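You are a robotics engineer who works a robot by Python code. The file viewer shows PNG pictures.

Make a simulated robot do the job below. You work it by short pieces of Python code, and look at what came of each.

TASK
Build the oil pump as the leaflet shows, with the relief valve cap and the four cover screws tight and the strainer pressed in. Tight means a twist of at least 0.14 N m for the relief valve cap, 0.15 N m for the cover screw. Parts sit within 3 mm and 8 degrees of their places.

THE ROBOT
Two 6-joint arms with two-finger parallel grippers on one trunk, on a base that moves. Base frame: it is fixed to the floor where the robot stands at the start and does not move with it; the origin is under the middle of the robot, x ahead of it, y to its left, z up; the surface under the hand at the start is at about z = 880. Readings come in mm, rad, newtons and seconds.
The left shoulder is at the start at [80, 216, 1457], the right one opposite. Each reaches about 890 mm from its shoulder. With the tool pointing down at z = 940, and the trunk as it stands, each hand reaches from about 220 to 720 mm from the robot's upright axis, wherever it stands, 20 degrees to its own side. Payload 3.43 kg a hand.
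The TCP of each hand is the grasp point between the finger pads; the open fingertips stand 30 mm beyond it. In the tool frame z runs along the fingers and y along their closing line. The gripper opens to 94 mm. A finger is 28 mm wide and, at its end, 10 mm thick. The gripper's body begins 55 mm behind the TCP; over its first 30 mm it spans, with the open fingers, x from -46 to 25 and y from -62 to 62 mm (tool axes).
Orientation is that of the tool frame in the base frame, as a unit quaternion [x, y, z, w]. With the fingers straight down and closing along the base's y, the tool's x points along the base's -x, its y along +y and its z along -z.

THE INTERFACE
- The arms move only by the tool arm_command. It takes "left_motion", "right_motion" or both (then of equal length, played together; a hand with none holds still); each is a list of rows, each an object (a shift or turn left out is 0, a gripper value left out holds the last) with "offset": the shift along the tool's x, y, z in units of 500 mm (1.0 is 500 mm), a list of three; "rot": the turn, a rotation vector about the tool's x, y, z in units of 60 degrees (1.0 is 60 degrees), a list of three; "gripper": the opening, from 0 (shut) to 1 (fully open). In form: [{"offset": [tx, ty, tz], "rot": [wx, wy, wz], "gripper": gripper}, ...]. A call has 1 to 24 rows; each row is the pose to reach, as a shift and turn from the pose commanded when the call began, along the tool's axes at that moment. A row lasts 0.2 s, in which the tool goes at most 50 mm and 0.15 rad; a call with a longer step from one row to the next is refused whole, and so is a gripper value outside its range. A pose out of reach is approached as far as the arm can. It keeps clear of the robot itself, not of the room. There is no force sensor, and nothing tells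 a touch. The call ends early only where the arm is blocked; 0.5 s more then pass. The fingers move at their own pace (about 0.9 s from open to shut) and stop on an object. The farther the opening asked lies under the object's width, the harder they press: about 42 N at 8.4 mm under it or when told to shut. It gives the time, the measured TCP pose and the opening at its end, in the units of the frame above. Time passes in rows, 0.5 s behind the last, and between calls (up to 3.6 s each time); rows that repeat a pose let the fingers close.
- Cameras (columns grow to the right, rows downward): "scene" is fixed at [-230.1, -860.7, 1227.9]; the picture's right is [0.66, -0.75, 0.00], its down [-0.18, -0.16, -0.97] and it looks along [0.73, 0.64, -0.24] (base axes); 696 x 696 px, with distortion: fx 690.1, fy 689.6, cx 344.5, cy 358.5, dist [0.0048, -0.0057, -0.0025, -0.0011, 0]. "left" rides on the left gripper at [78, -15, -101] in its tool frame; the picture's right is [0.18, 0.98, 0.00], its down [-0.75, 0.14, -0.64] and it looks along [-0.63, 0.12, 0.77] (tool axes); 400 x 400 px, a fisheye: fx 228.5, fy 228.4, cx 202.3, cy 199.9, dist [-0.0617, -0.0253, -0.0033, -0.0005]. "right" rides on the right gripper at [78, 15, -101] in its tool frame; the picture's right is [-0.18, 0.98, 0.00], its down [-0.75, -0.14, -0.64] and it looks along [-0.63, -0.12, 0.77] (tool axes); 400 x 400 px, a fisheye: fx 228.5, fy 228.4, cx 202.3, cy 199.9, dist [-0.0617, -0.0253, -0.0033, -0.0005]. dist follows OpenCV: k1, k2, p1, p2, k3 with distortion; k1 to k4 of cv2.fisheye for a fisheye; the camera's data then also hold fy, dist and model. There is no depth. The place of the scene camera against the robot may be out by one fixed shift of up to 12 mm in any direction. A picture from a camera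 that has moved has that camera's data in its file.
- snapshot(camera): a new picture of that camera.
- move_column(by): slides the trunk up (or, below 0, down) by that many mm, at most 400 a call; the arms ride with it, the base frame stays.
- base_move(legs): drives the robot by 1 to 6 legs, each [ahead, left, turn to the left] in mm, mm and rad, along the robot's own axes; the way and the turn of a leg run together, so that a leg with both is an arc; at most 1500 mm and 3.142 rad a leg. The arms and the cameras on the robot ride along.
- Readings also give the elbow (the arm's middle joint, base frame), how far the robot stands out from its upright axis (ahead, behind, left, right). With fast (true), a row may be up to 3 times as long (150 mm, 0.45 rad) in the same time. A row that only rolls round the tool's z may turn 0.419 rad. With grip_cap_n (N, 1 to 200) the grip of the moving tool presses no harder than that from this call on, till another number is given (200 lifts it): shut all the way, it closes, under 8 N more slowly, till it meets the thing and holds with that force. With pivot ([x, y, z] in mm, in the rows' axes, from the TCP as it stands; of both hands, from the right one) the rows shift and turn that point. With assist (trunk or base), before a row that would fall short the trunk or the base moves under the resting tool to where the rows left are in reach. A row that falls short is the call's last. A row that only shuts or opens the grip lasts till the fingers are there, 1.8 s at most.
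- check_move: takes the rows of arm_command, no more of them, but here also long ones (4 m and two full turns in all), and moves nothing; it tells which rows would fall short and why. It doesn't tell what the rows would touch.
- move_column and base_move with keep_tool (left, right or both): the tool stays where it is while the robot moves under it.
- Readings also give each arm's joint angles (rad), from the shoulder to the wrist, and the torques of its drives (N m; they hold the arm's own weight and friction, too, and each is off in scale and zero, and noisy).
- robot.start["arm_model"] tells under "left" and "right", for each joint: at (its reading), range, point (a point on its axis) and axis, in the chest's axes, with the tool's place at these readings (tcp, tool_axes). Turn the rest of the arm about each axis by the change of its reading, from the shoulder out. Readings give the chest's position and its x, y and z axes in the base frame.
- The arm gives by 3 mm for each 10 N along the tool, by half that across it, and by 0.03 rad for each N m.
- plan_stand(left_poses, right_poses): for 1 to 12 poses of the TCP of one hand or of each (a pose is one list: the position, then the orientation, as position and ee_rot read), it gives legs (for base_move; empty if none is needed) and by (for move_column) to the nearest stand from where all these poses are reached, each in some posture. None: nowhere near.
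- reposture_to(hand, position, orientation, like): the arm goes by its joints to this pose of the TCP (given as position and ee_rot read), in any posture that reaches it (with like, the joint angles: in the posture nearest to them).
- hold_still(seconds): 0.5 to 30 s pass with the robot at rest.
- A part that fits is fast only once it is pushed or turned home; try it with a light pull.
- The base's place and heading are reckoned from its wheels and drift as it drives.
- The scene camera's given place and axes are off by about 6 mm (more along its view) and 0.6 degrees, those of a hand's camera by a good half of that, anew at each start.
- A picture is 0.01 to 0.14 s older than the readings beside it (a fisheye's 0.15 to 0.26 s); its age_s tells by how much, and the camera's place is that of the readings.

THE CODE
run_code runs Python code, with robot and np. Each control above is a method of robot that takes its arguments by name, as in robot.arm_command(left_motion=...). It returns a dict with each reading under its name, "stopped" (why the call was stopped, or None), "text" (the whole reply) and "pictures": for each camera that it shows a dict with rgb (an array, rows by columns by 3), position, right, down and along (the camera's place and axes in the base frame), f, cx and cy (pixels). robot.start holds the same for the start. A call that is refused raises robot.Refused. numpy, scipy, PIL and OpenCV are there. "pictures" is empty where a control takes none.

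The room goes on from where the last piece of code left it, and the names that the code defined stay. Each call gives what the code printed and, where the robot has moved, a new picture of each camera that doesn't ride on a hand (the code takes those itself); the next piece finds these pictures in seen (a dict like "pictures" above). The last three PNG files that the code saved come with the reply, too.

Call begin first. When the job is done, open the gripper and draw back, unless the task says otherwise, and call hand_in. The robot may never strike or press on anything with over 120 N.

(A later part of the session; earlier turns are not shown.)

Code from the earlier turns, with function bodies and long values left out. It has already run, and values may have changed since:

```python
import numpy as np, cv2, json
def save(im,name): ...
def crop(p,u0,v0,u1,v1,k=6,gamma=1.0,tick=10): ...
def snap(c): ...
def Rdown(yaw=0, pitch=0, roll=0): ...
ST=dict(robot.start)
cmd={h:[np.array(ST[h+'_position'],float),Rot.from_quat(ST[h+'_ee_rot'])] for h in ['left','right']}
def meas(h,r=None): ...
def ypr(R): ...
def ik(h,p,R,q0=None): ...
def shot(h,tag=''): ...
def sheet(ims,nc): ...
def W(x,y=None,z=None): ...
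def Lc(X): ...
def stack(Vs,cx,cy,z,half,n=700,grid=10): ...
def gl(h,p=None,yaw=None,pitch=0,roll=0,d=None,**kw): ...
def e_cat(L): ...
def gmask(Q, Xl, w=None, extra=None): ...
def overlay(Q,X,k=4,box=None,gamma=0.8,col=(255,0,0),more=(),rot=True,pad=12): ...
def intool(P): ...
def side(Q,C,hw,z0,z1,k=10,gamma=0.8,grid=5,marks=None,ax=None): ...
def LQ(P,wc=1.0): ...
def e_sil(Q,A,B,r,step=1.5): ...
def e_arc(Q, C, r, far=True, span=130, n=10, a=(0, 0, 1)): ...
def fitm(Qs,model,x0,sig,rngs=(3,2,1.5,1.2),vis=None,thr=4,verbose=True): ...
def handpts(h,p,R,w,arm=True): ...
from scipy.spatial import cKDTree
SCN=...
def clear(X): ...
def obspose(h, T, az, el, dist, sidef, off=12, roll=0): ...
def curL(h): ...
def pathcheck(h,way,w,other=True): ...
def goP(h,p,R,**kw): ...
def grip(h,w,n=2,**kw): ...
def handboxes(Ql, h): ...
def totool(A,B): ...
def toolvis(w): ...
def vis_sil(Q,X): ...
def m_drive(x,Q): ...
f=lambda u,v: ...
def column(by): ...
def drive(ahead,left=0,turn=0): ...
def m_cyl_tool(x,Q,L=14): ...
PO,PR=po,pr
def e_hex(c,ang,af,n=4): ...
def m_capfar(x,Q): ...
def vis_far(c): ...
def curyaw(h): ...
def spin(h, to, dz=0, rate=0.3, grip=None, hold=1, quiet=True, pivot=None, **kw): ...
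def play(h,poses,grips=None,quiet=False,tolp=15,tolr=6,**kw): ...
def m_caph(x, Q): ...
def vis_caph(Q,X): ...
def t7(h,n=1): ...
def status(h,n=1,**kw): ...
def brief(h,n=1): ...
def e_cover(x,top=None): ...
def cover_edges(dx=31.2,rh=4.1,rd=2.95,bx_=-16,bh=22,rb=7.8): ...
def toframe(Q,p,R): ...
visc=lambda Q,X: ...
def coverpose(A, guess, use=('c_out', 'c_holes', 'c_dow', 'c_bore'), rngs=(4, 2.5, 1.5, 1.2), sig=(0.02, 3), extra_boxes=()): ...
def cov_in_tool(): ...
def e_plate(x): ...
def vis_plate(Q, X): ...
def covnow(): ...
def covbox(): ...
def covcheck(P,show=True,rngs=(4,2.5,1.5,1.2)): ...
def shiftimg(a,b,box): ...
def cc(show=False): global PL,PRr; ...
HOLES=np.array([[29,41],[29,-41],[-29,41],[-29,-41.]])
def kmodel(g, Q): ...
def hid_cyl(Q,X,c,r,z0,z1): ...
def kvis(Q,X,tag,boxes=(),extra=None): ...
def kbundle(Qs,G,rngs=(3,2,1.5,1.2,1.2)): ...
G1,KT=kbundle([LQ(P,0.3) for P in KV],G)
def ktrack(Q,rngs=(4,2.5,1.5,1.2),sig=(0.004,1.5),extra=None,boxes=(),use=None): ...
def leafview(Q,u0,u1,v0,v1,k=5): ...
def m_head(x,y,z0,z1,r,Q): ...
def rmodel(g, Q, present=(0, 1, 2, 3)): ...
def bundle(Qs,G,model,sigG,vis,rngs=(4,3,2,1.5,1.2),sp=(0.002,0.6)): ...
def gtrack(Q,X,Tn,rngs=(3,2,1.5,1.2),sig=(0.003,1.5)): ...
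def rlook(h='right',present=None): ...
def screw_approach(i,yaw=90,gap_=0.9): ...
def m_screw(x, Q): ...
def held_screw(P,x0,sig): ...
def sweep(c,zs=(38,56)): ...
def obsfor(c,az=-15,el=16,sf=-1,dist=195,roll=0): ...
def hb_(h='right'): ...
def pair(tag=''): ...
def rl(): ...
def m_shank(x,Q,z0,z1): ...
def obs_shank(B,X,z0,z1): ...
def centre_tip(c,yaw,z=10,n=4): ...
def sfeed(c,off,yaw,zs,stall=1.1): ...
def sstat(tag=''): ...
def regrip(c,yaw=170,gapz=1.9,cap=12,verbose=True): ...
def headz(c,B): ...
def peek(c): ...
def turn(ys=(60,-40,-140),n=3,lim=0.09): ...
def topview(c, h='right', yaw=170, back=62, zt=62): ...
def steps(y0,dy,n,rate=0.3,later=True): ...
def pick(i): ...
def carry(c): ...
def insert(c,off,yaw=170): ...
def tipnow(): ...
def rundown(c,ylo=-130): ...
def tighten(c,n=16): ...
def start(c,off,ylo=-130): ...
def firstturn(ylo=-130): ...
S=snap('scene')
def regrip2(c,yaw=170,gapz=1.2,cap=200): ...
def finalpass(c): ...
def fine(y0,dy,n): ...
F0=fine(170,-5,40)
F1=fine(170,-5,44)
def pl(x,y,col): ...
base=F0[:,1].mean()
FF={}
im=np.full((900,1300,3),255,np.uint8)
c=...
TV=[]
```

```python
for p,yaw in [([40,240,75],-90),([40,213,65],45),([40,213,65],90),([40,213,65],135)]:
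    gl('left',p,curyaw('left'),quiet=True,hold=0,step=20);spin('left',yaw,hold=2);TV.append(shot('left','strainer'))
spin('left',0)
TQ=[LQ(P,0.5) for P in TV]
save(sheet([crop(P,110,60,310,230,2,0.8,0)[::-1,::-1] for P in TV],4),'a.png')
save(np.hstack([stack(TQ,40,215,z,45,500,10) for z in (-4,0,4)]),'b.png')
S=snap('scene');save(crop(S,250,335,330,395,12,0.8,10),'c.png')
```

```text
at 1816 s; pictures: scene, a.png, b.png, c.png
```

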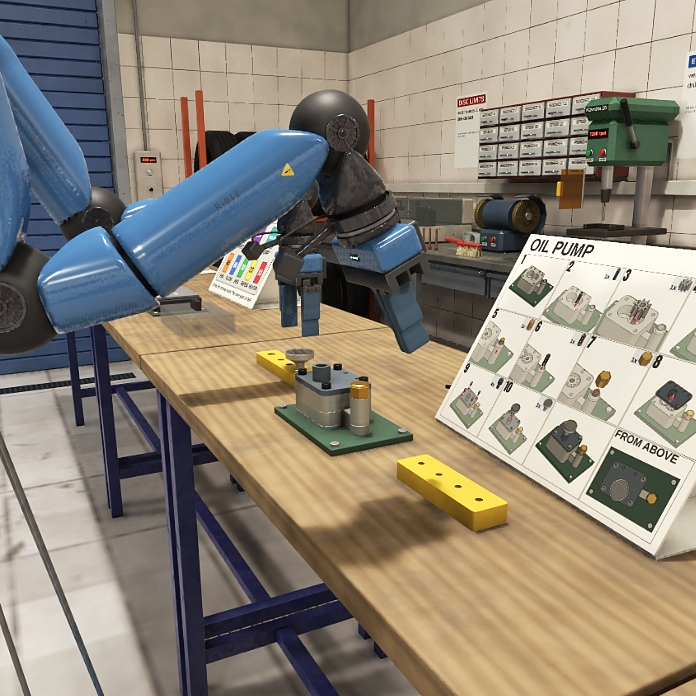

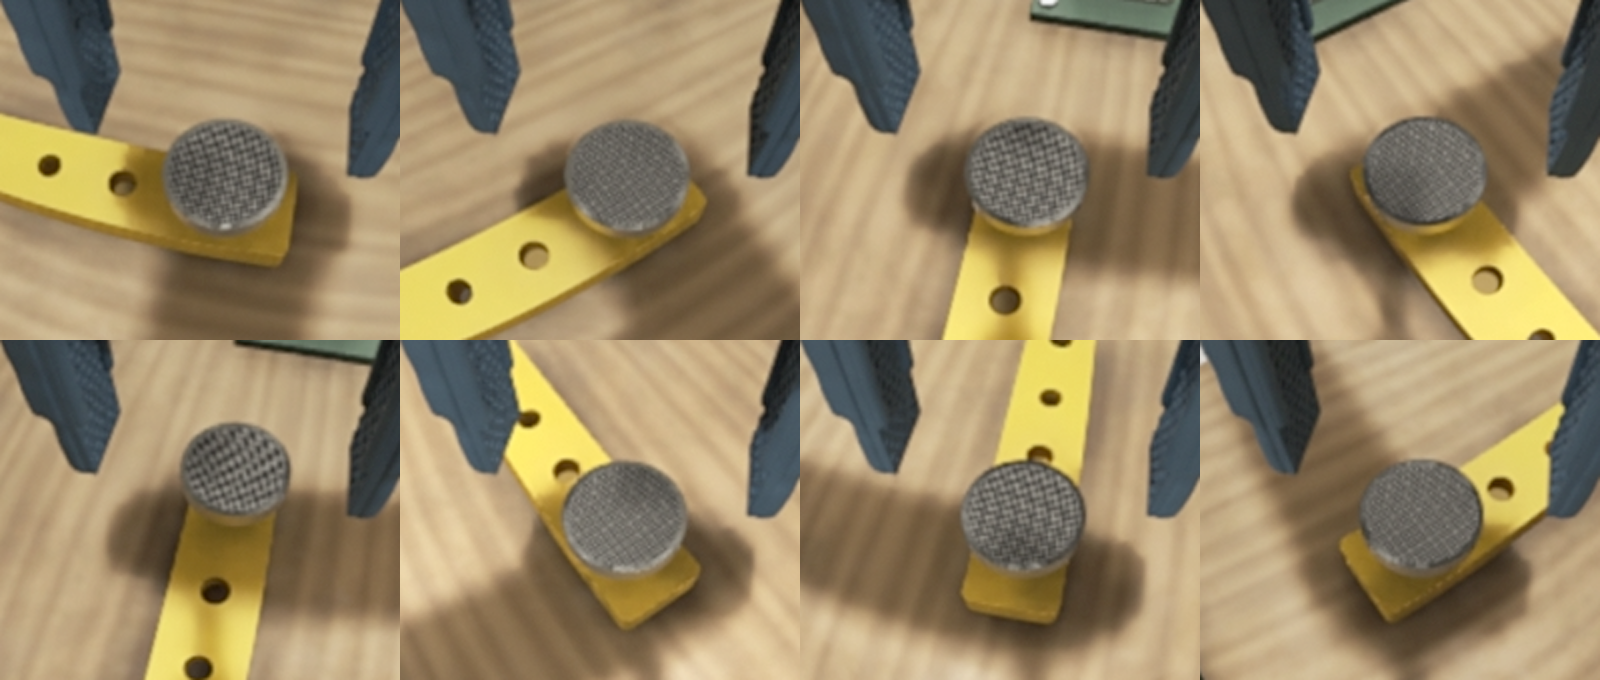

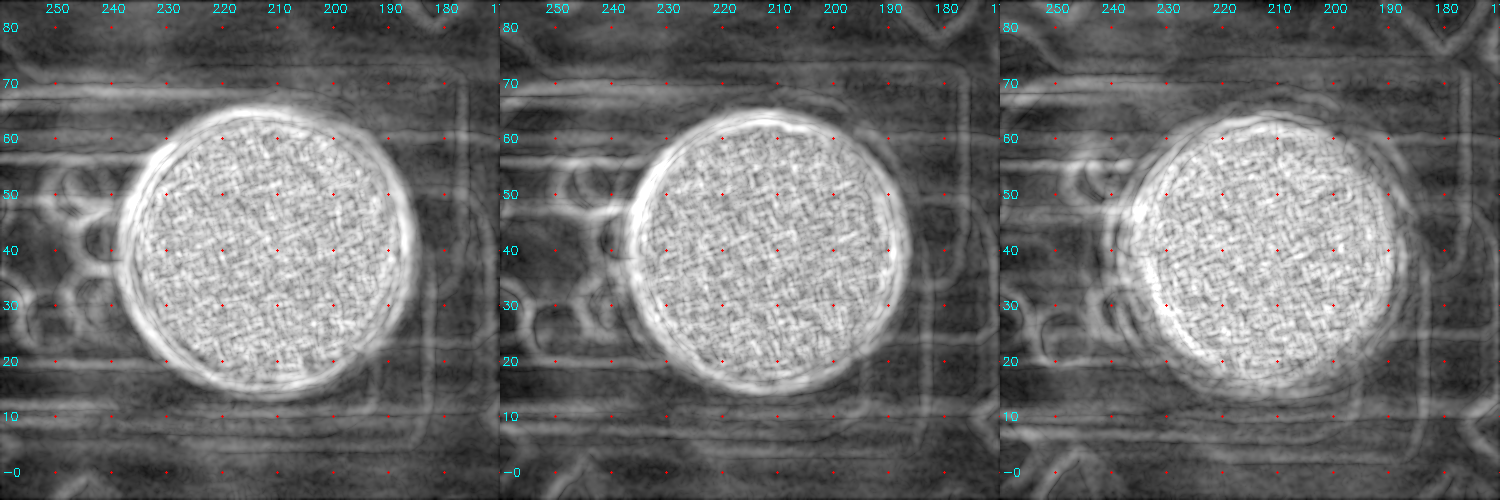

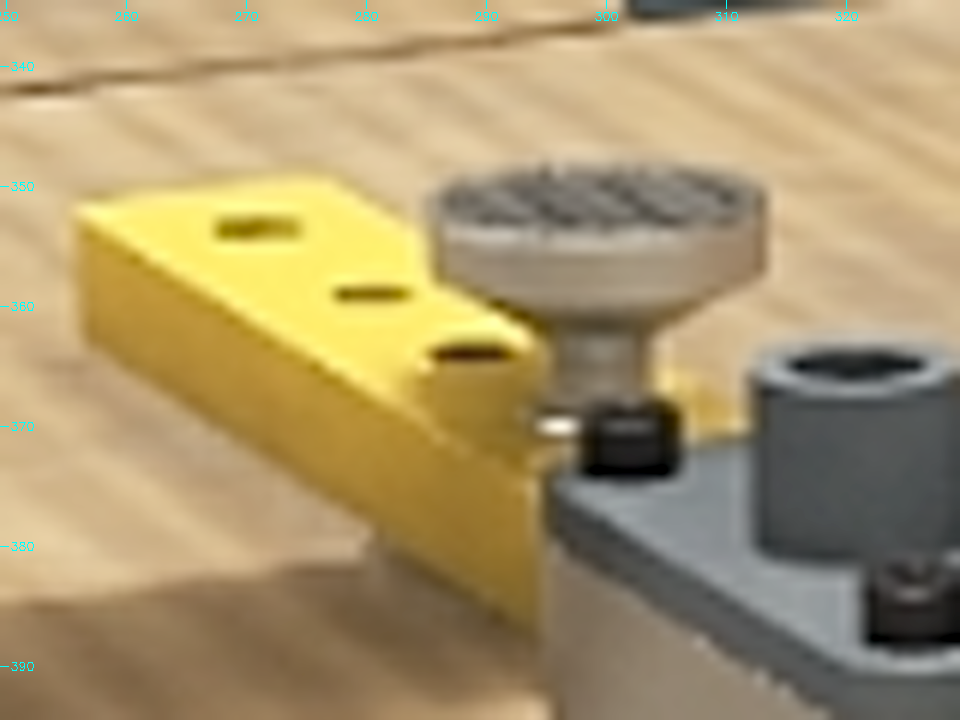

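```python
def m_str(g,Q):
    X,T=e_cat([e_arc(Q,[g[0],g[1],g[2]-0.3],g[3]-0.2,True,170,36),e_arc(Q,[g[0],g[1],g[2]-g[4]],g[3],False,150,24)])
    return X,T,np.r_[np.zeros(36),np.ones(24)],np.ones(60,bool)
SG,STR=bundle(TQ,np.array([39.7,212,0,25,9.]),m_str,np.full(5,2.),lambda Q,X:gmask(Q,X),rngs=(3,2,1.5,1.2))
print(np.mean([U['tp']-Lc(U['cp']) for U in STR],0))
def str_in_tool(P,x0,sz=0.5):
    Q=intool(P);tv=toolvis(P['w'])
    x=fitm([Q],lambda x,Q:e_cat([e_arc(Q,[x[0],x[1],x[2]+0.3],SG[3]-0.2,True,170,36),e_arc(Q,[x[0],x[1],x[2]+SG[4]],SG[3],False,150,24)]),x0,[2,2,sz],vis=tv)
    X=e_cat([e_arc(Q,[x[0],x[1],x[2]+0.3],SG[3]-0.2,True,170,36),e_arc(Q,[x[0],x[1],x[2]+SG[4]],SG[3],False,150,24)])[0]
    return x,overlay(Q,X[tv(Q,X)],4,box=(120,70,310,220),gamma=0.8)
offL=np.mean([U['tp']-Lc(U['cp']) for U in STR],0);ims=[]
for zt in (40,12):
    gl('left',np.r_[SG[:2],SG[2]+zt]-offL,0,quiet=True,hold=3,step=10,grip=66)
    x,im=str_in_tool(shot('left','str pre'),[0,0,zt]);ims.append(im)
save(np.hstack(ims),'a.png')
```

```text
G [ 39.86 212.13  -1.    24.94   8.5 ] 
sd [0.33 0.34 0.79 0.13 0.53]
{0: (270, 0.22), 1: (154, 0.24)}
[ 0.79 -0.01  1.67]
fit [ 0.01 -0.29 37.62] sd [0.32 0.09 0.4 ] n [44] res 0.13
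fit [ 0.56 -0.87 10.02] sd [0.11 0.05 0.13] n [56] res 0.18
at 1818 s; pictures: scene, a.png
```

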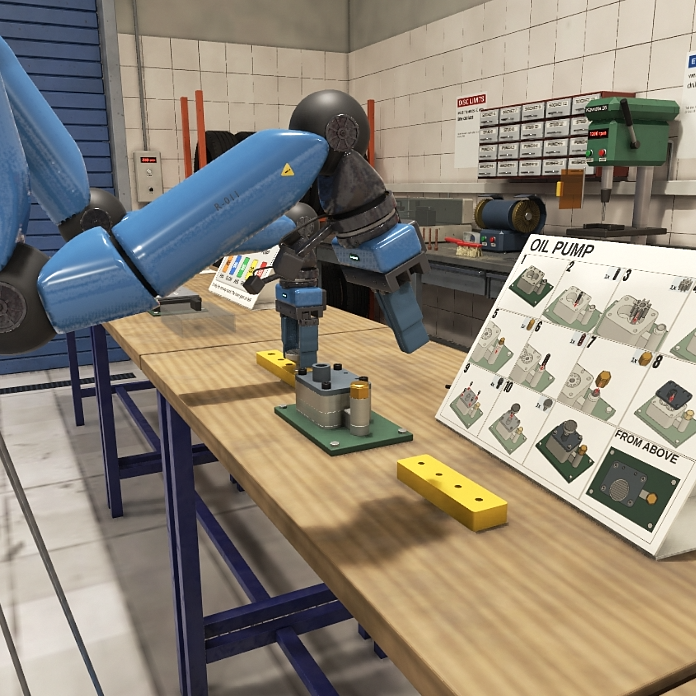

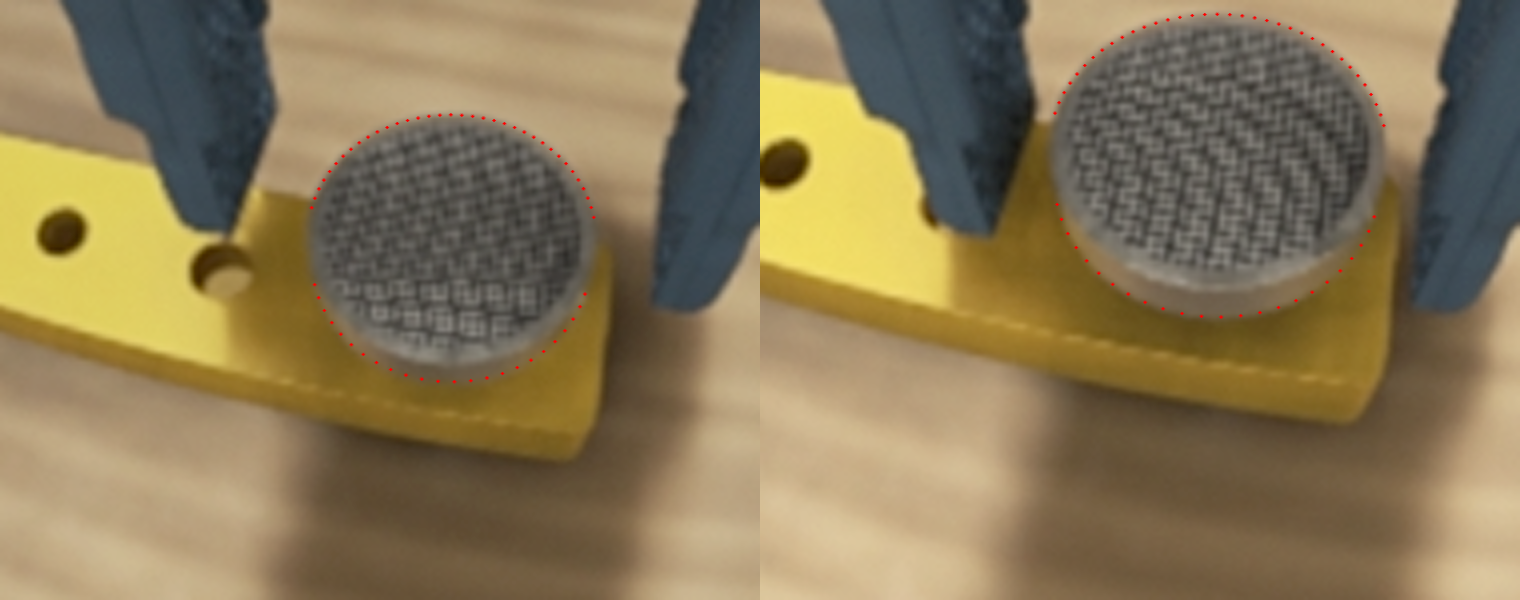

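```python
gl('left',d=[-0.3,-0.45,0],quiet=True,hold=2);x,im=str_in_tool(shot('left','str pre'),x)
grip('left',0,7,grip_cap_n=22);x1,im1=str_in_tool(shot('left','str held'),x)
gl('left',d=[0,0,8],quiet=True,hold=2,step=3);x2,im2=str_in_tool(shot('left','str held'),x1)
gl('left',d=[0,0,32],quiet=True,hold=3,step=6);x3,im3=str_in_tool(shot('left','str held'),x2);print(ST['left_width'])
S=snap('scene');save(np.hstack([im3,crop(S,265,300,335,375,8,0.8,0)]),'a.png')
```

```text
fit [0.89 0.11 9.55] sd [0.11 0.05 0.13] n [56] res 0.24
left t=1821.5 cmdL=[ 38.76 211.68   9.33] ypr=[ 0. -0.  0.] err=[ 0.68  0.22 -0.84] rerr=[ 0.02  0.47 -0.13] w=48.9 q=[-0.04  0.4   1.24  0.   -1.65  0.04] 
fit [ 0.44 -0.53  9.36] sd [0.13 0.06 0.15] n [56] res 0.27
fit [ 0.37 -0.41  9.37] sd [0.14 0.07 0.16] n [54] res 0.26
fit [ 0.73 -0.45  9.1 ] sd [0.16 0.07 0.18] n [46] res 0.25
48.9
at 1825 s; pictures: scene, a.png
```

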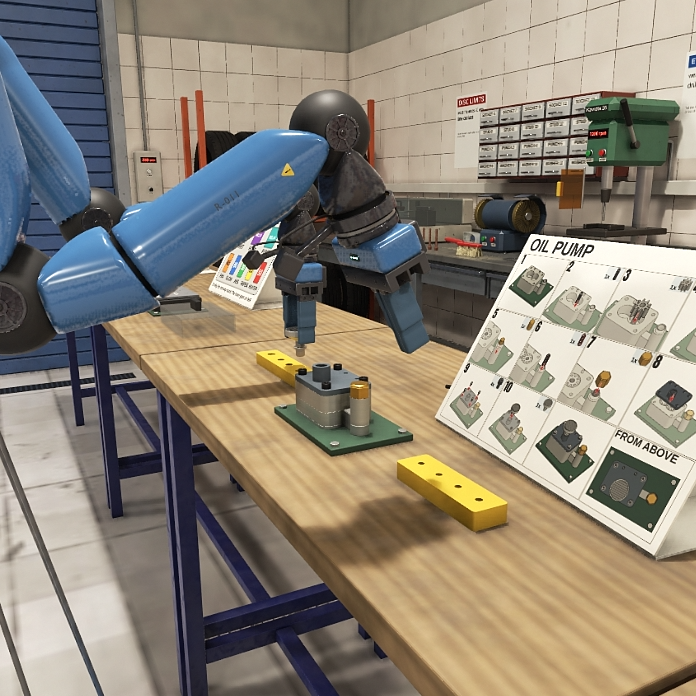

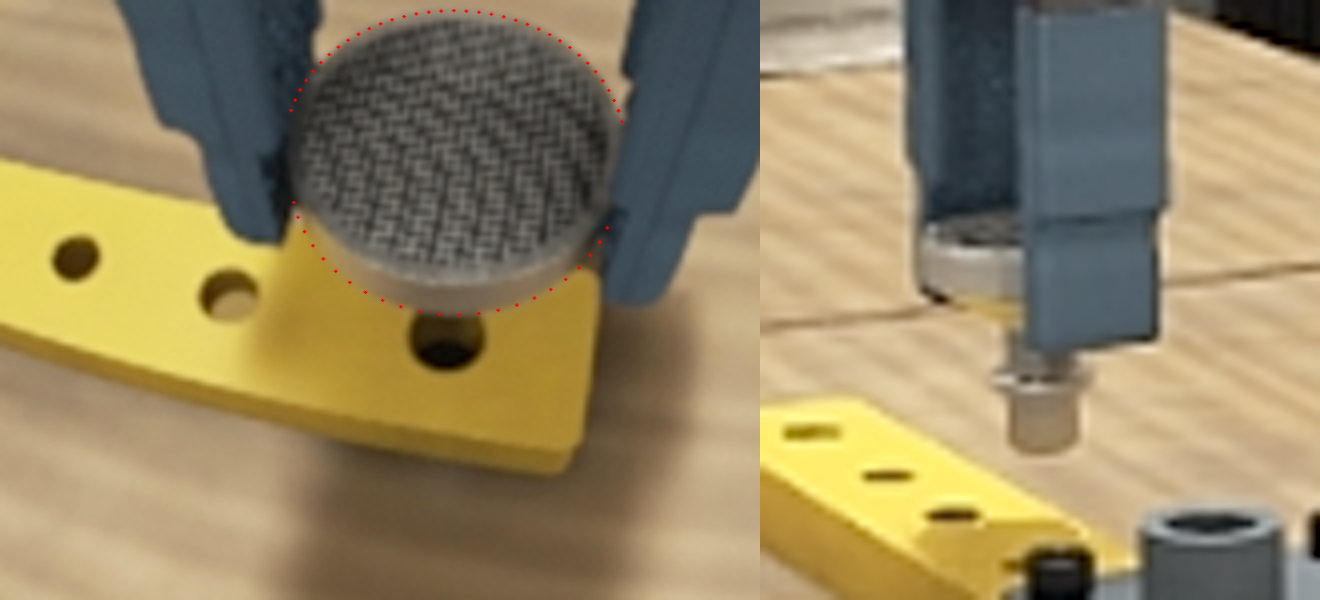

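```python
BC=np.array([-17.2,-0.25])
SCN['screws']=([-36,-48,0],[36,48,16.5])
tr=cKDTree(np.vstack([handpts('left',np.r_[BC,z],Rdown(y),70,arm=(y==0)) for z in (50,75,105) for y in range(-90,91,30)]));best=[]
for az in (30,45,60,75,90):
  for el in (10,16):
    for dist in (175,195,215):
      for roll in (0,15):
        p,R=obspose('right',np.r_[BC,32],az,el,dist,1,0,roll);q,e,m=ik('right',W(p),PR*R)
        if e>0.5 or m<0.3 or q[5]>-0.3: continue
        B=handpts('right',p,R,0);cl=clear(B);g=tr.query(B)[0].min()
        if min(list(cl.values())+[45])>=20 and g>28: best.append((dist+el-min(g,45),az,el,dist,roll,round(float(m),2),round(g),cl,p.round(0),q[4:].round(1)))
best.sort(key=lambda b:b[0])
for b in best[:10]: print(b[1:])
```

```text
(30, 10, 215, 0, 0.81, 51, {'table': 38, 'tower': 34}, array([ -74., -123.,   34.]), array([ 1.7, -0.6, -0.2]))
(30, 10, 215, 15, 0.8, 47, {'tower': 36}, array([ -70., -123.,   54.]), array([ 1.6, -0.6, -0.4]))
(30, 16, 215, 0, 0.79, 45, {'tower': 36}, array([ -73., -122.,   45.]), array([ 1.3, -0.6,  0.1]))
(75, 16, 215, 15, 0.5, 42, {'tower': 24, 'rackS': 44}, array([  33., -121.,   65.]), array([ 1.3, -1.5, -0.4]))
(45, 16, 215, 15, 0.91, 42, {'tower': 23}, array([ -34., -130.,   65.]), array([ 1.3, -1. , -0.2]))
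(60, 16, 215, 15, 0.7, 37, {'tower': 20}, array([  -0., -130.,   65.]), array([ 1.3, -1.3, -0.3]))
(30, 16, 215, 15, 0.76, 37, {'tower': 39}, array([ -67., -121.,   65.]), array([ 1.3, -0.6, -0.1]))
(90, 16, 215, 15, 0.39, 37, {'tower': 42, 'screws': 44}, array([  62., -104.,   65.]), array([ 1.2, -1.6, -0.7]))
at 1825 s; pictures: none, as the robot has not moved
```

```python
OS=obspose('right',np.r_[BC,32],75,16,215,1,0,15);p,R=OS
pathcheck('right',[(p+[-10,-40,60],R),(p,R)],0)
goP('right',p+[-10,-40,60],R,quiet=True,hold=0);goP('right',p,R,quiet=True,hold=2,step=15)
gl('left',[38,200,108],0,quiet=True,step=12,hold=0)
gl('left',np.r_[BC-[1.2,0.8],108],0,quiet=True,step=12,hold=1);gl('left',np.r_[BC-[1.2,0.8],97],0,quiet=True,step=6,hold=3)
STX=[([-26,-26,8],[26,26,20]),([-18,-18,18],[18,18,27]),([-11,-11,25],[11,11,59])]
def strbox():
    p,R=curL('left');return [(p+[-12,-12,-59],p+[12,12,-8]),(p+[-26,-26,-26],p+[26,26,-8])]
def spair():
    A=ktrack(LQ(shot('left','str'),0.3),extra=STX,boxes=handboxes(None,'right'));B=ktrack(LQ(shot('right','str'),0.3),boxes=handboxes(None,'left')+strbox())
    print('left tcp',A['tp'],ypr(A['tR']),A['fit'],'vs cmd',A['tp']-curL('left')[0],'| obs',B['tp']-curL('right')[0],B['fit']);return A,B
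PAIRS=[]
for y in (0,-45,-90,45,0):
    spin('left',y,rate=0.2,hold=3);PAIRS.append(spair())
A,B=PAIRS[-1]
save(np.hstack([overlay(A,A['obs'][0],4,box=(110,20,310,220),gamma=0.7),overlay(B,B['obs'][0],4,box=(60,0,260,200),gamma=0.7)]),'a.png')
save(np.hstack([side(b,BC,22,15,80,11,0.7) for a,b in (PAIRS[0],PAIRS[2],PAIRS[3])]),'b.png')
```

```text
path right joint margin 0.28 gap to other 240.8 {'tower': 24, 'rackS': 44} q end [ 0.25  0.31  0.    1.08  1.3  -1.51 -0.43]
left tcp [-17.93  -0.15  96.88] [ 0.09 -0.13 -0.23] (44, 0.1) vs cmd [ 0.47  0.9  -0.12] | obs [ 0.91 -1.24 -0.99] (106, 0.3)
left tcp [-16.89  -0.73  96.39] [-44.72   0.07  -0.02] (66, 0.27) vs cmd [ 1.51  0.32 -0.61] | obs [ 0.98 -1.27 -1.09] (105, 0.29)
left tcp [-16.31  -0.93  96.82] [-89.92  -0.12  -0.07] (57, 0.12) vs cmd [ 2.09  0.12 -0.18] | obs [ 0.89 -1.31 -0.99] (105, 0.3)
left tcp [-18.16  -1.78  97.86] [45.28  0.14 -0.22] (37, 0.13) vs cmd [ 0.24 -0.73  0.86] | obs [ 0.99 -1.17 -1.13] (105, 0.28)
left tcp [-17.8   -0.22  96.22] [ 0.28  0.03 -0.25] (40, 0.13) vs cmd [ 0.6   0.83 -0.78] | obs [ 1.05 -1.27 -1.01] (106, 0.27)
at 1844 s; pictures: scene, a.png, b.png
```

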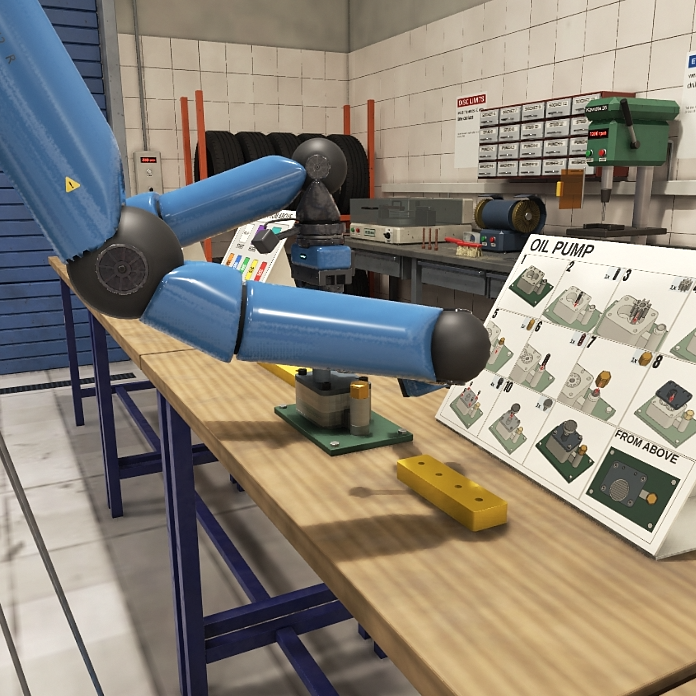

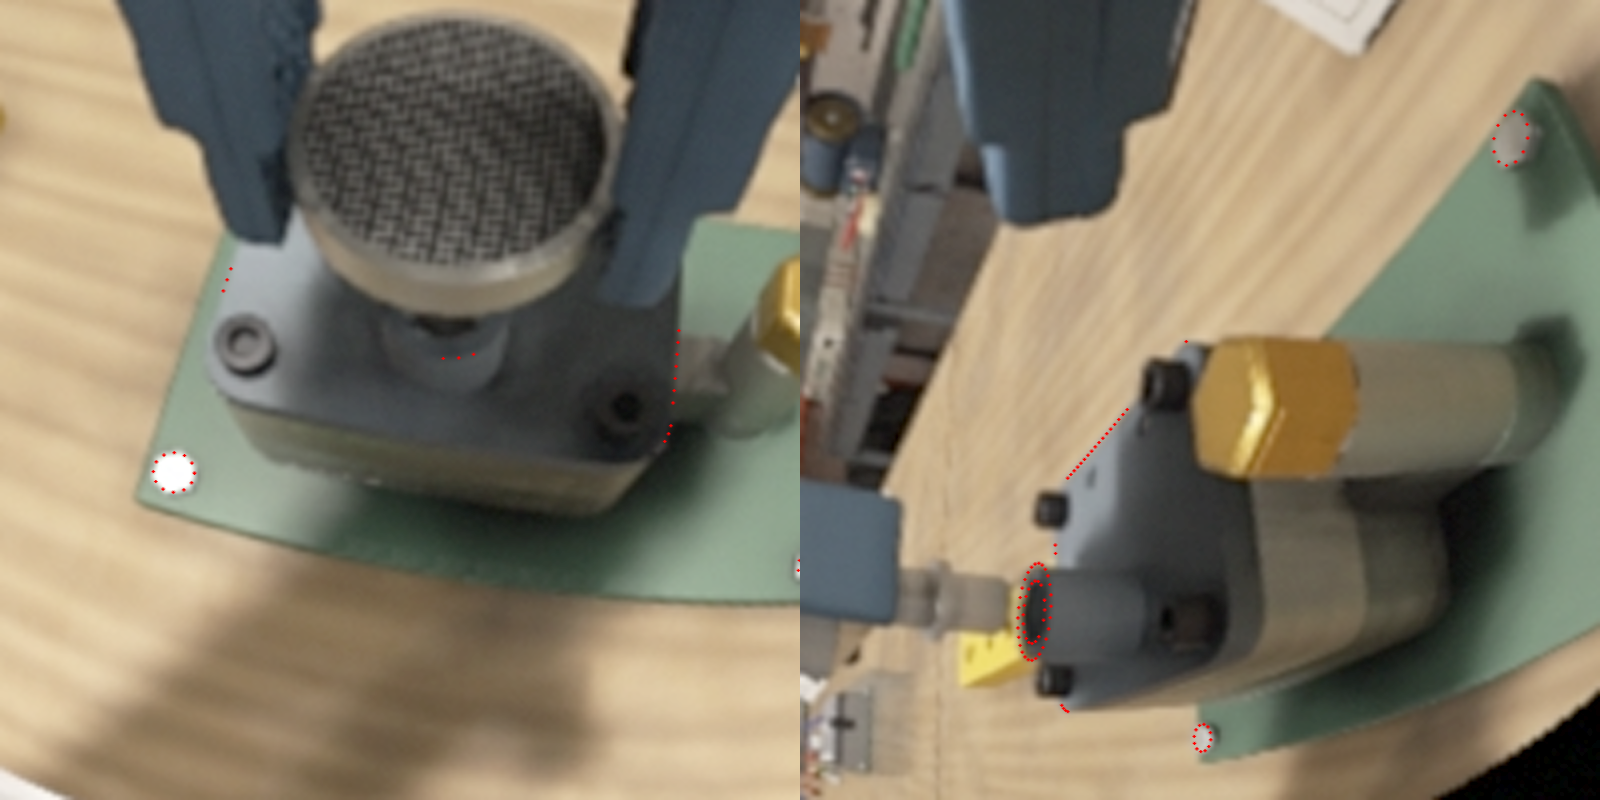

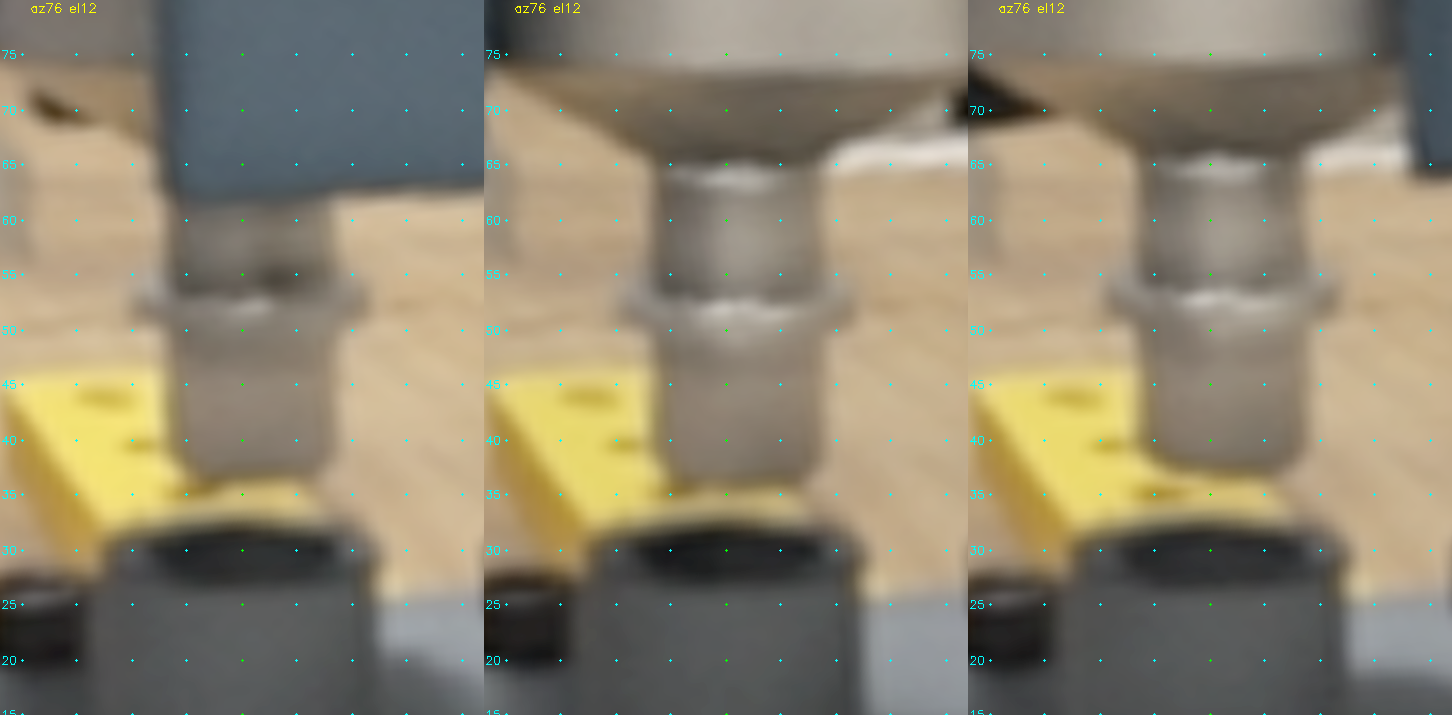

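```python
def ktrack2(Q,rngs=(3,2,1.5,1.2),sig=(0.003,1.5),extra=None,boxes=()):
    X,Tn,tag,keep=kmodel(G1,Q);keep&=(tag!=2)&(tag!=1)
    bx=list(boxes)+[([h[0]-7,h[1]-7,7],[h[0]+7,h[1]+7,16.5]) for h in HOLES]
    v=keep&kvis(Q,X,tag,bx,extra)
    Xh,Th=e_cat([m_head(h[0],h[1],7.55,15.6,6.3,Q) for h in HOLES]);vh=kvis(Q,Xh,np.ones(len(Xh)),list(boxes),extra)
    Xb,Tb=e_sil(Q,[G1[6],G1[7],12],[G1[6],G1[7],28],G1[9],6);vb=kvis(Q,Xb,3*np.ones(len(Xb)),bx,extra)
    return gtrack(Q,np.vstack([X[v],Xh[vh],Xb[vb]]),np.vstack([Tn[v],Th[vh],Tb[vb]]),rngs,sig)
def m_spig(x,Q):
    # tool frame: tip x,y,z, slopes per 30 mm, radius
    tip=np.array(x[:3]);a=np.array([x[3]/30,x[4]/30,1.])
    return e_cat([e_sil(Q,tip-a*2.5,tip-a*12,x[5],8),e_sil(Q,tip-a*19,tip-a*24,x[5],4),e_arc(Q,tip,x[5]-1,False,100,6,a)])
PP=[]
for A,B in PAIRS:
    A2=ktrack2(A,extra=STX,boxes=handboxes(None,'right'));B2=ktrack2(B,boxes=handboxes(None,'left')+strbox());PP.append((A2,B2))
    print(A2['tp'],ypr(A2['tR']),A2['fit'],B2['position'],B2['fit'])
Qs=[totool(a,b) for a,b in PP]
xg=fitm(Qs,m_spig,[0,-0.4,59.3,0,0,7.8],[2,2,1,1,1,0.5],vis=toolvis(49))
for Q,(a,b) in zip(Qs,PP):
    X=a['tp']+a['tR'].apply(xg[:3]);print(X,obs_shank(b,X,X[2]+2.5,X[2]+12)[:2] if False else '',end=' ');x=fitm([b],lambda x,Q:m_shank(x,Q,X[2]+2.5,X[2]+12),[X[0],X[1],7.8],[1,1,0.3],rngs=(2,1.5,1.2),verbose=False);print(x-np.r_[X[:2],0])
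save(np.hstack([overlay(PP[-1][0],PP[-1][0]['obs'][0],4,box=(110,20,310,220),gamma=0.7),overlay(PP[-1][1],PP[-1][1]['obs'][0],4,box=(60,0,260,200),gamma=0.7)]),'a.png')
```

```text
[-18.16  -0.45  96.46] [ 0.15 -0.03 -0.16] (82, 0.25) [ -68.7  -201.93   90.46] (200, 0.29)
[-17.16  -0.54  96.05] [-44.67   0.22   0.02] (121, 0.3) [ -68.77 -201.9    90.35] (201, 0.3)
[-16.42  -0.85  96.32] [-89.97  -0.07  -0.02] (117, 0.24) [ -68.71 -201.9    90.55] (197, 0.28)
[-17.92  -1.91  97.5 ] [45.3   0.13 -0.11] (73, 0.24) [ -68.71 -201.83   90.43] (196, 0.29)
[-17.98  -0.56  95.97] [ 0.34  0.11 -0.15] (88, 0.22) [ -68.61 -201.87   90.38] (197, 0.28)
fit [-2.18 -0.32 58.97 -0.3   0.09  7.83] sd [0.07 0.1  0.06 0.16 0.2  0.03] n [26, 29, 30, 30, 27] res 0.26
[-16.01  -0.93  37.49]  [-0.16  0.    7.88]
[-15.65  -2.45  37.09]  [-0.18  0.07  7.76]
[-16.75  -2.96  37.35]  [ 0.26 -0.08  7.84]
[-15.99  -0.57  38.53]  [ 0.25 -0.09  7.87]
[-15.68  -1.02  37.  ]  [-0.11  0.01  7.84]
at 1844 s; pictures: a.png
```

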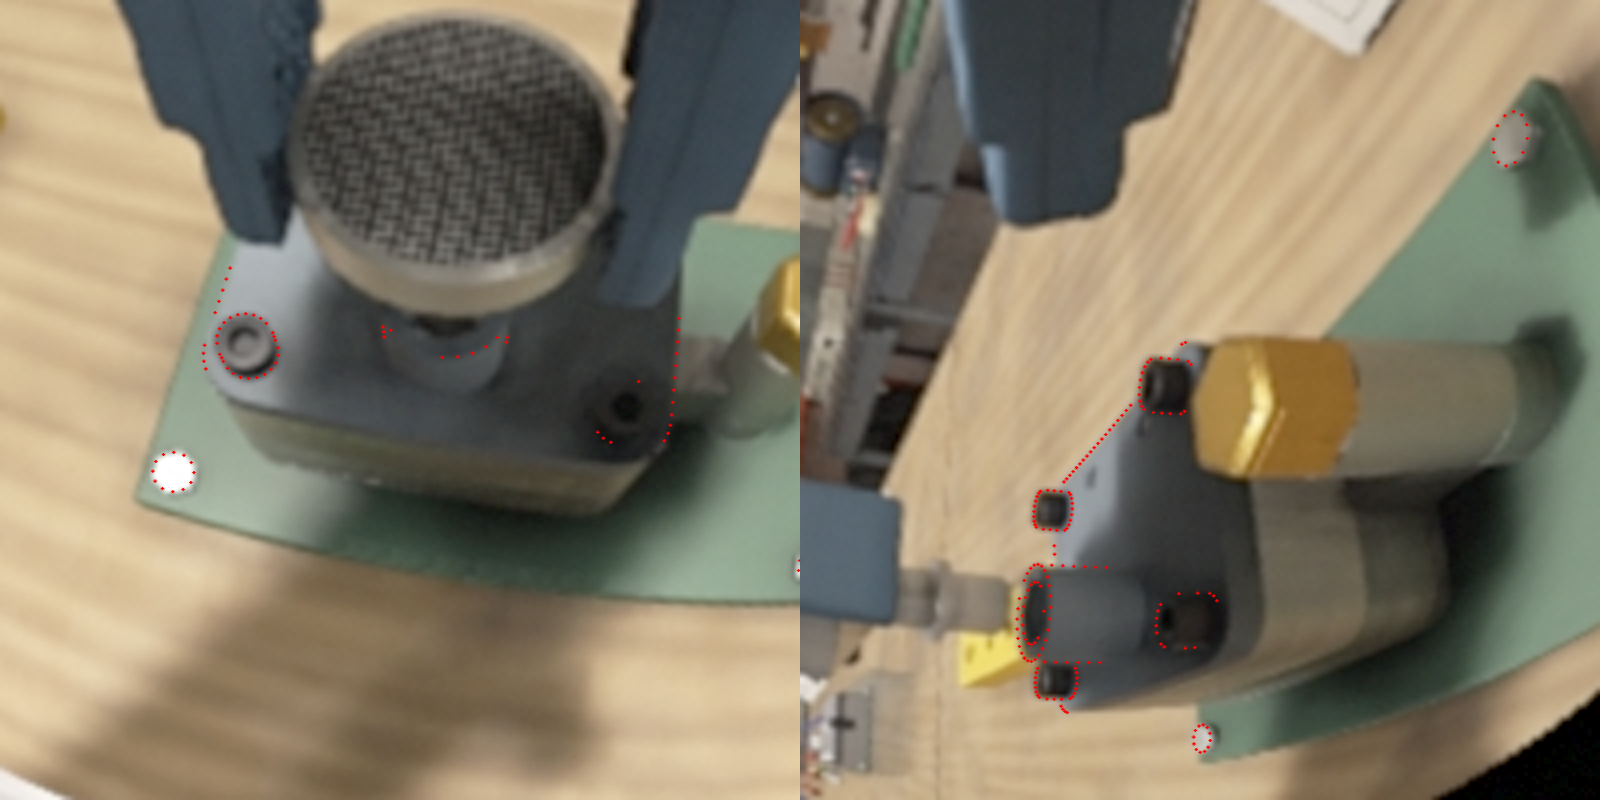

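```python
def str_obs(a,b,verbose=True):
    zt=a['tp'][2];c0=a['tp'][:2];d=c0-b['position'][:2];d/=np.linalg.norm(d);rt=np.array([d[1],-d[0]]);out=[]
    for (z0,z1,r,u0) in ((zt-16.5,zt-11,24.9,0),(zt-39.5,zt-35,7.8,1),(zt-56.5,zt-47,7.8,1.5)):
        if z1<33: out.append((np.nan,np.nan));continue
        x=fitm([b],lambda x,Q:e_sil(Q,[*(c0+x[0]*rt),max(z0,33)],[*(c0+x[0]*rt),z1],x[1],8),[u0,r],[2,0.4],rngs=(3,2,1.5,1.2),verbose=False);out.append(((c0+x[0]*rt-BC)@rt,x[1]))
    x=fitm([b],lambda x,Q:e_sil(Q,[*(BC+x[0]*rt),19],[*(BC+x[0]*rt),27],x[1],8),[0,13.1],[1,0.4],rngs=(2,1.5,1.2),verbose=False);out.append(tuple(x))
    if verbose: print(' tcp u %.2f'%((c0-BC)@rt),'rim, stem, spigot, boss (u,r):',np.round(out,2).tolist())
    return np.array(out),rt
for a,b in PP: o,rt=str_obs(a,b)
a,b=PP[-1];save(side(b,BC,32,15,100,10,0.7),'a.png')
```

```text
tcp u -0.88 rim, stem, spigot, boss (u,r): [[1.37, 25.03], [1.14, 7.78], [1.16, 7.89], [-0.43, 13.19]]
 tcp u 0.11 rim, stem, spigot, boss (u,r): [[1.95, 24.96], [1.67, 7.84], [1.87, 7.81], [-0.49, 13.26]]
 tcp u 0.91 rim, stem, spigot, boss (u,r): [[2.52, 23.98], [1.3, 7.87], [1.4, 7.92], [-0.42, 13.23]]
 tcp u -0.29 rim, stem, spigot, boss (u,r): [[0.9, 24.21], [1.33, 7.67], [1.52, 7.8], [-0.46, 13.2]]
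 tcp u -0.68 rim, stem, spigot, boss (u,r): [[1.55, 24.9], [1.36, 7.79], [1.55, 7.82], [-0.4, 13.19]]
at 1844 s; pictures: a.png
```

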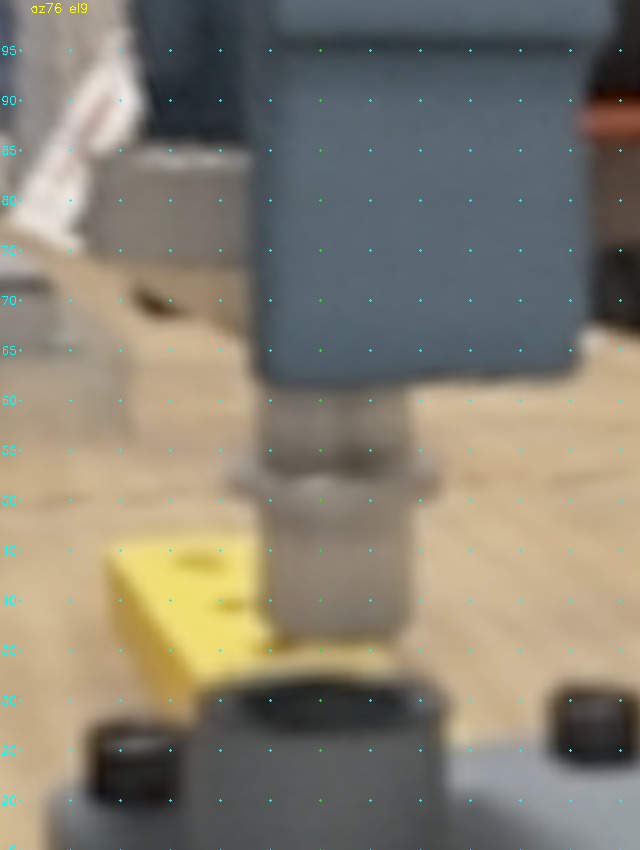

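```python
STIP=np.array([-1.8,-0.35,59.0])
def slook(verbose=True):
    A=ktrack2(LQ(shot('left','str'),0.3),extra=STX,boxes=handboxes(None,'right'));B=ktrack2(LQ(shot('right','str'),0.3),boxes=handboxes(None,'left')+strbox())
    o,rt=str_obs(A,B,False);X=A['tp']+A['tR'].apply(STIP);u=np.nanmean(o[1:3,0])-o[3,0];ey=X[1]-BC[1];ex=(u-rt[1]*ey)/rt[0]
    if verbose: print(' cmd',curL('left')[0],'tip z %.2f'%X[2],'ex %.2f ey %.2f'%(ex,ey),'rim-stem %.2f'%(o[0,0]-o[1,0]),ypr(A['tR']),A['fit'],ST['left_width'],np.array(ST['left_joint torques'])[[1,3]])
    return np.array([ex,ey,X[2]]),A,B
E=[]
e,A,B=slook();E.append(e-curL('left')[0])
for i in range(5):
    gl('left',np.array([0,0,32.3+0.3*(i%2)])-np.mean(E,0),0,quiet=True,hold=3,step=3);e,A,B=slook();E.append(e-curL('left')[0])
offS=np.mean(E[1:],0);print(offS,np.std(E,0))
save(np.hstack([side(B,BC,22,15,70,11,0.7),crop(A,180,95,250,150,11,0.6,0)[::-1,::-1]]),'a.png')
```

```text
cmd [-18.4   -1.05  97.  ] tip z 36.86 ex 1.75 ey -0.84 rim-stem 0.16 [ 0.34 -0.01 -0.12] (77, 0.23) 48.9 [17.64  5.44]
 cmd [-20.15  -0.21  92.44] tip z 33.41 ex 0.14 ey -0.11 rim-stem 0.38 [ 0.49  0.06 -0.04] (71, 0.17) 48.9 [17.11  5.06]
 cmd [-20.22  -0.15  92.18] tip z 33.51 ex 0.15 ey -0.15 rim-stem 0.40 [ 0.53  0.02 -0.01] (81, 0.17) 48.9 [17.5  5.6]
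 cmd [-20.27  -0.1   91.58] tip z 32.23 ex -0.29 ey 0.45 rim-stem 0.51 [ 0.52 -0.07 -0.14] (74, 0.26) 48.9 [17.48  5.57]
 cmd [-20.19  -0.21  91.9 ] tip z 32.28 ex -0.31 ey 0.41 rim-stem 0.49 [ 0.51 -0.06 -0.14] (78, 0.26) 48.9 [17.11  5.08]
 cmd [-20.13  -0.29  91.66] tip z 32.29 ex -0.34 ey 0.41 rim-stem 0.53 [ 0.51 -0.07 -0.15] (73, 0.26) 48.9 [17.05  5.55]
[ 20.06   0.39 -59.21] [0.21 0.27 0.46]
at 1849 s; pictures: scene, a.png
```

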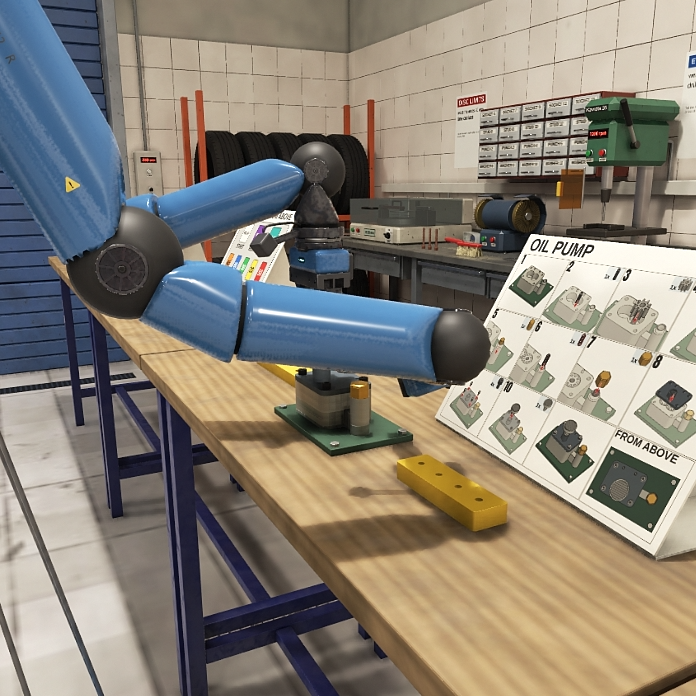

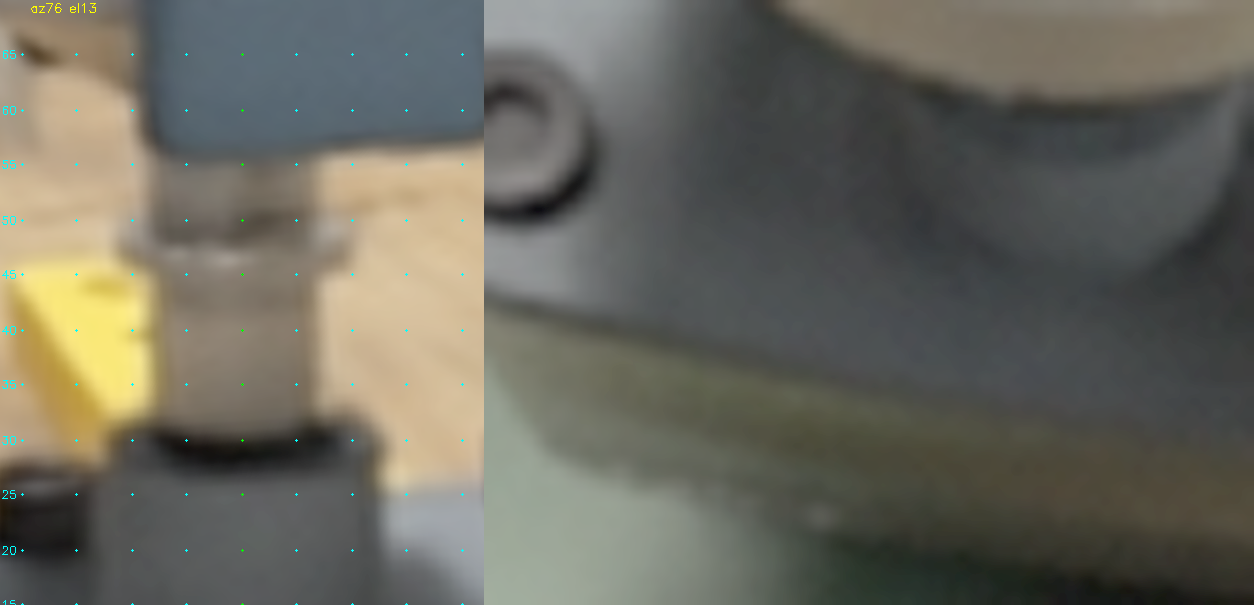

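```python
ims=[]
for z in (30.5,29,27.5,26,24,22,20,18,16.5,15,13.5):
    gl('left',np.array([0,0,z])-offS,0,quiet=True,hold=2,step=2);e,A,B=slook()
    if e[2]-z>1.6: break
print('aim',z,'tip',e[2]);save(side(B,BC,32,15,90,10,0.7),'a.png')
```

```text
cmd [-20.06  -0.39  89.71] tip z 30.76 ex -0.06 ey 0.36 rim-stem 0.71 [ 0.48 -0.04 -0.15] (71, 0.15) 48.9 [17.83  5.3 ]
 cmd [-20.06  -0.39  88.21] tip z 28.92 ex 0.31 ey -0.71 rim-stem 0.21 [ 0.51 -0.02 -0.11] (69, 0.24) 48.9 [16.7   5.64]
 cmd [-20.06  -0.39  86.71] tip z 28.05 ex 0.11 ey -0.30 rim-stem 0.51 [ 0.54  0.09 -0.03] (75, 0.23) 48.9 [16.22  4.84]
 cmd [-20.06  -0.39  85.21] tip z 26.15 ex 0.10 ey -0.05 rim-stem 0.43 [ 0.54  0.09 -0.09] (75, 0.24) 48.9 [16.    4.41]
 cmd [-20.06  -0.39  83.21] tip z 24.86 ex 0.16 ey -0.18 rim-stem -0.04 [0.54 0.19 0.02] (68, 0.25) 48.9 [15.33  5.04]
 cmd [-20.06  -0.39  81.21] tip z 22.82 ex 0.20 ey -0.23 rim-stem -2.17 [0.49 0.26 0.02] (65, 0.23) 48.9 [14.9   4.46]
 cmd [-20.06  -0.39  79.21] tip z 20.30 ex -0.02 ey -0.13 rim-stem -0.25 [ 0.48  0.08 -0.05] (68, 0.27) 48.9 [15.44  4.98]
 cmd [-20.06  -0.39  77.21] tip z 18.62 ex -0.38 ey -0.33 rim-stem -0.05 [0.52 0.04 0.08] (64, 0.14) 48.9 [14.95  4.28]
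 cmd [-20.06  -0.39  75.71] tip z 16.42 ex -0.11 ey -0.17 rim-stem -0.15 [0.54 0.05 0.  ] (63, 0.26) 48.9 [15.3   4.49]
 cmd [-20.06  -0.39  74.21] tip z 15.94 ex 0.16 ey -0.16 rim-stem -0.03 [ 0.54  0.09 -0.04] (68, 0.27) 48.9 [12.59  4.38]
 cmd [-20.06  -0.39  72.71] tip z 15.84 ex 0.34 ey -0.19 rim-stem 0.13 [ 0.23  0.18 -0.06] (65, 0.26) 48.9 [12.15  3.77]
aim 13.5 tip 15.84360975633475
at 1857 s; pictures: scene, a.png
```

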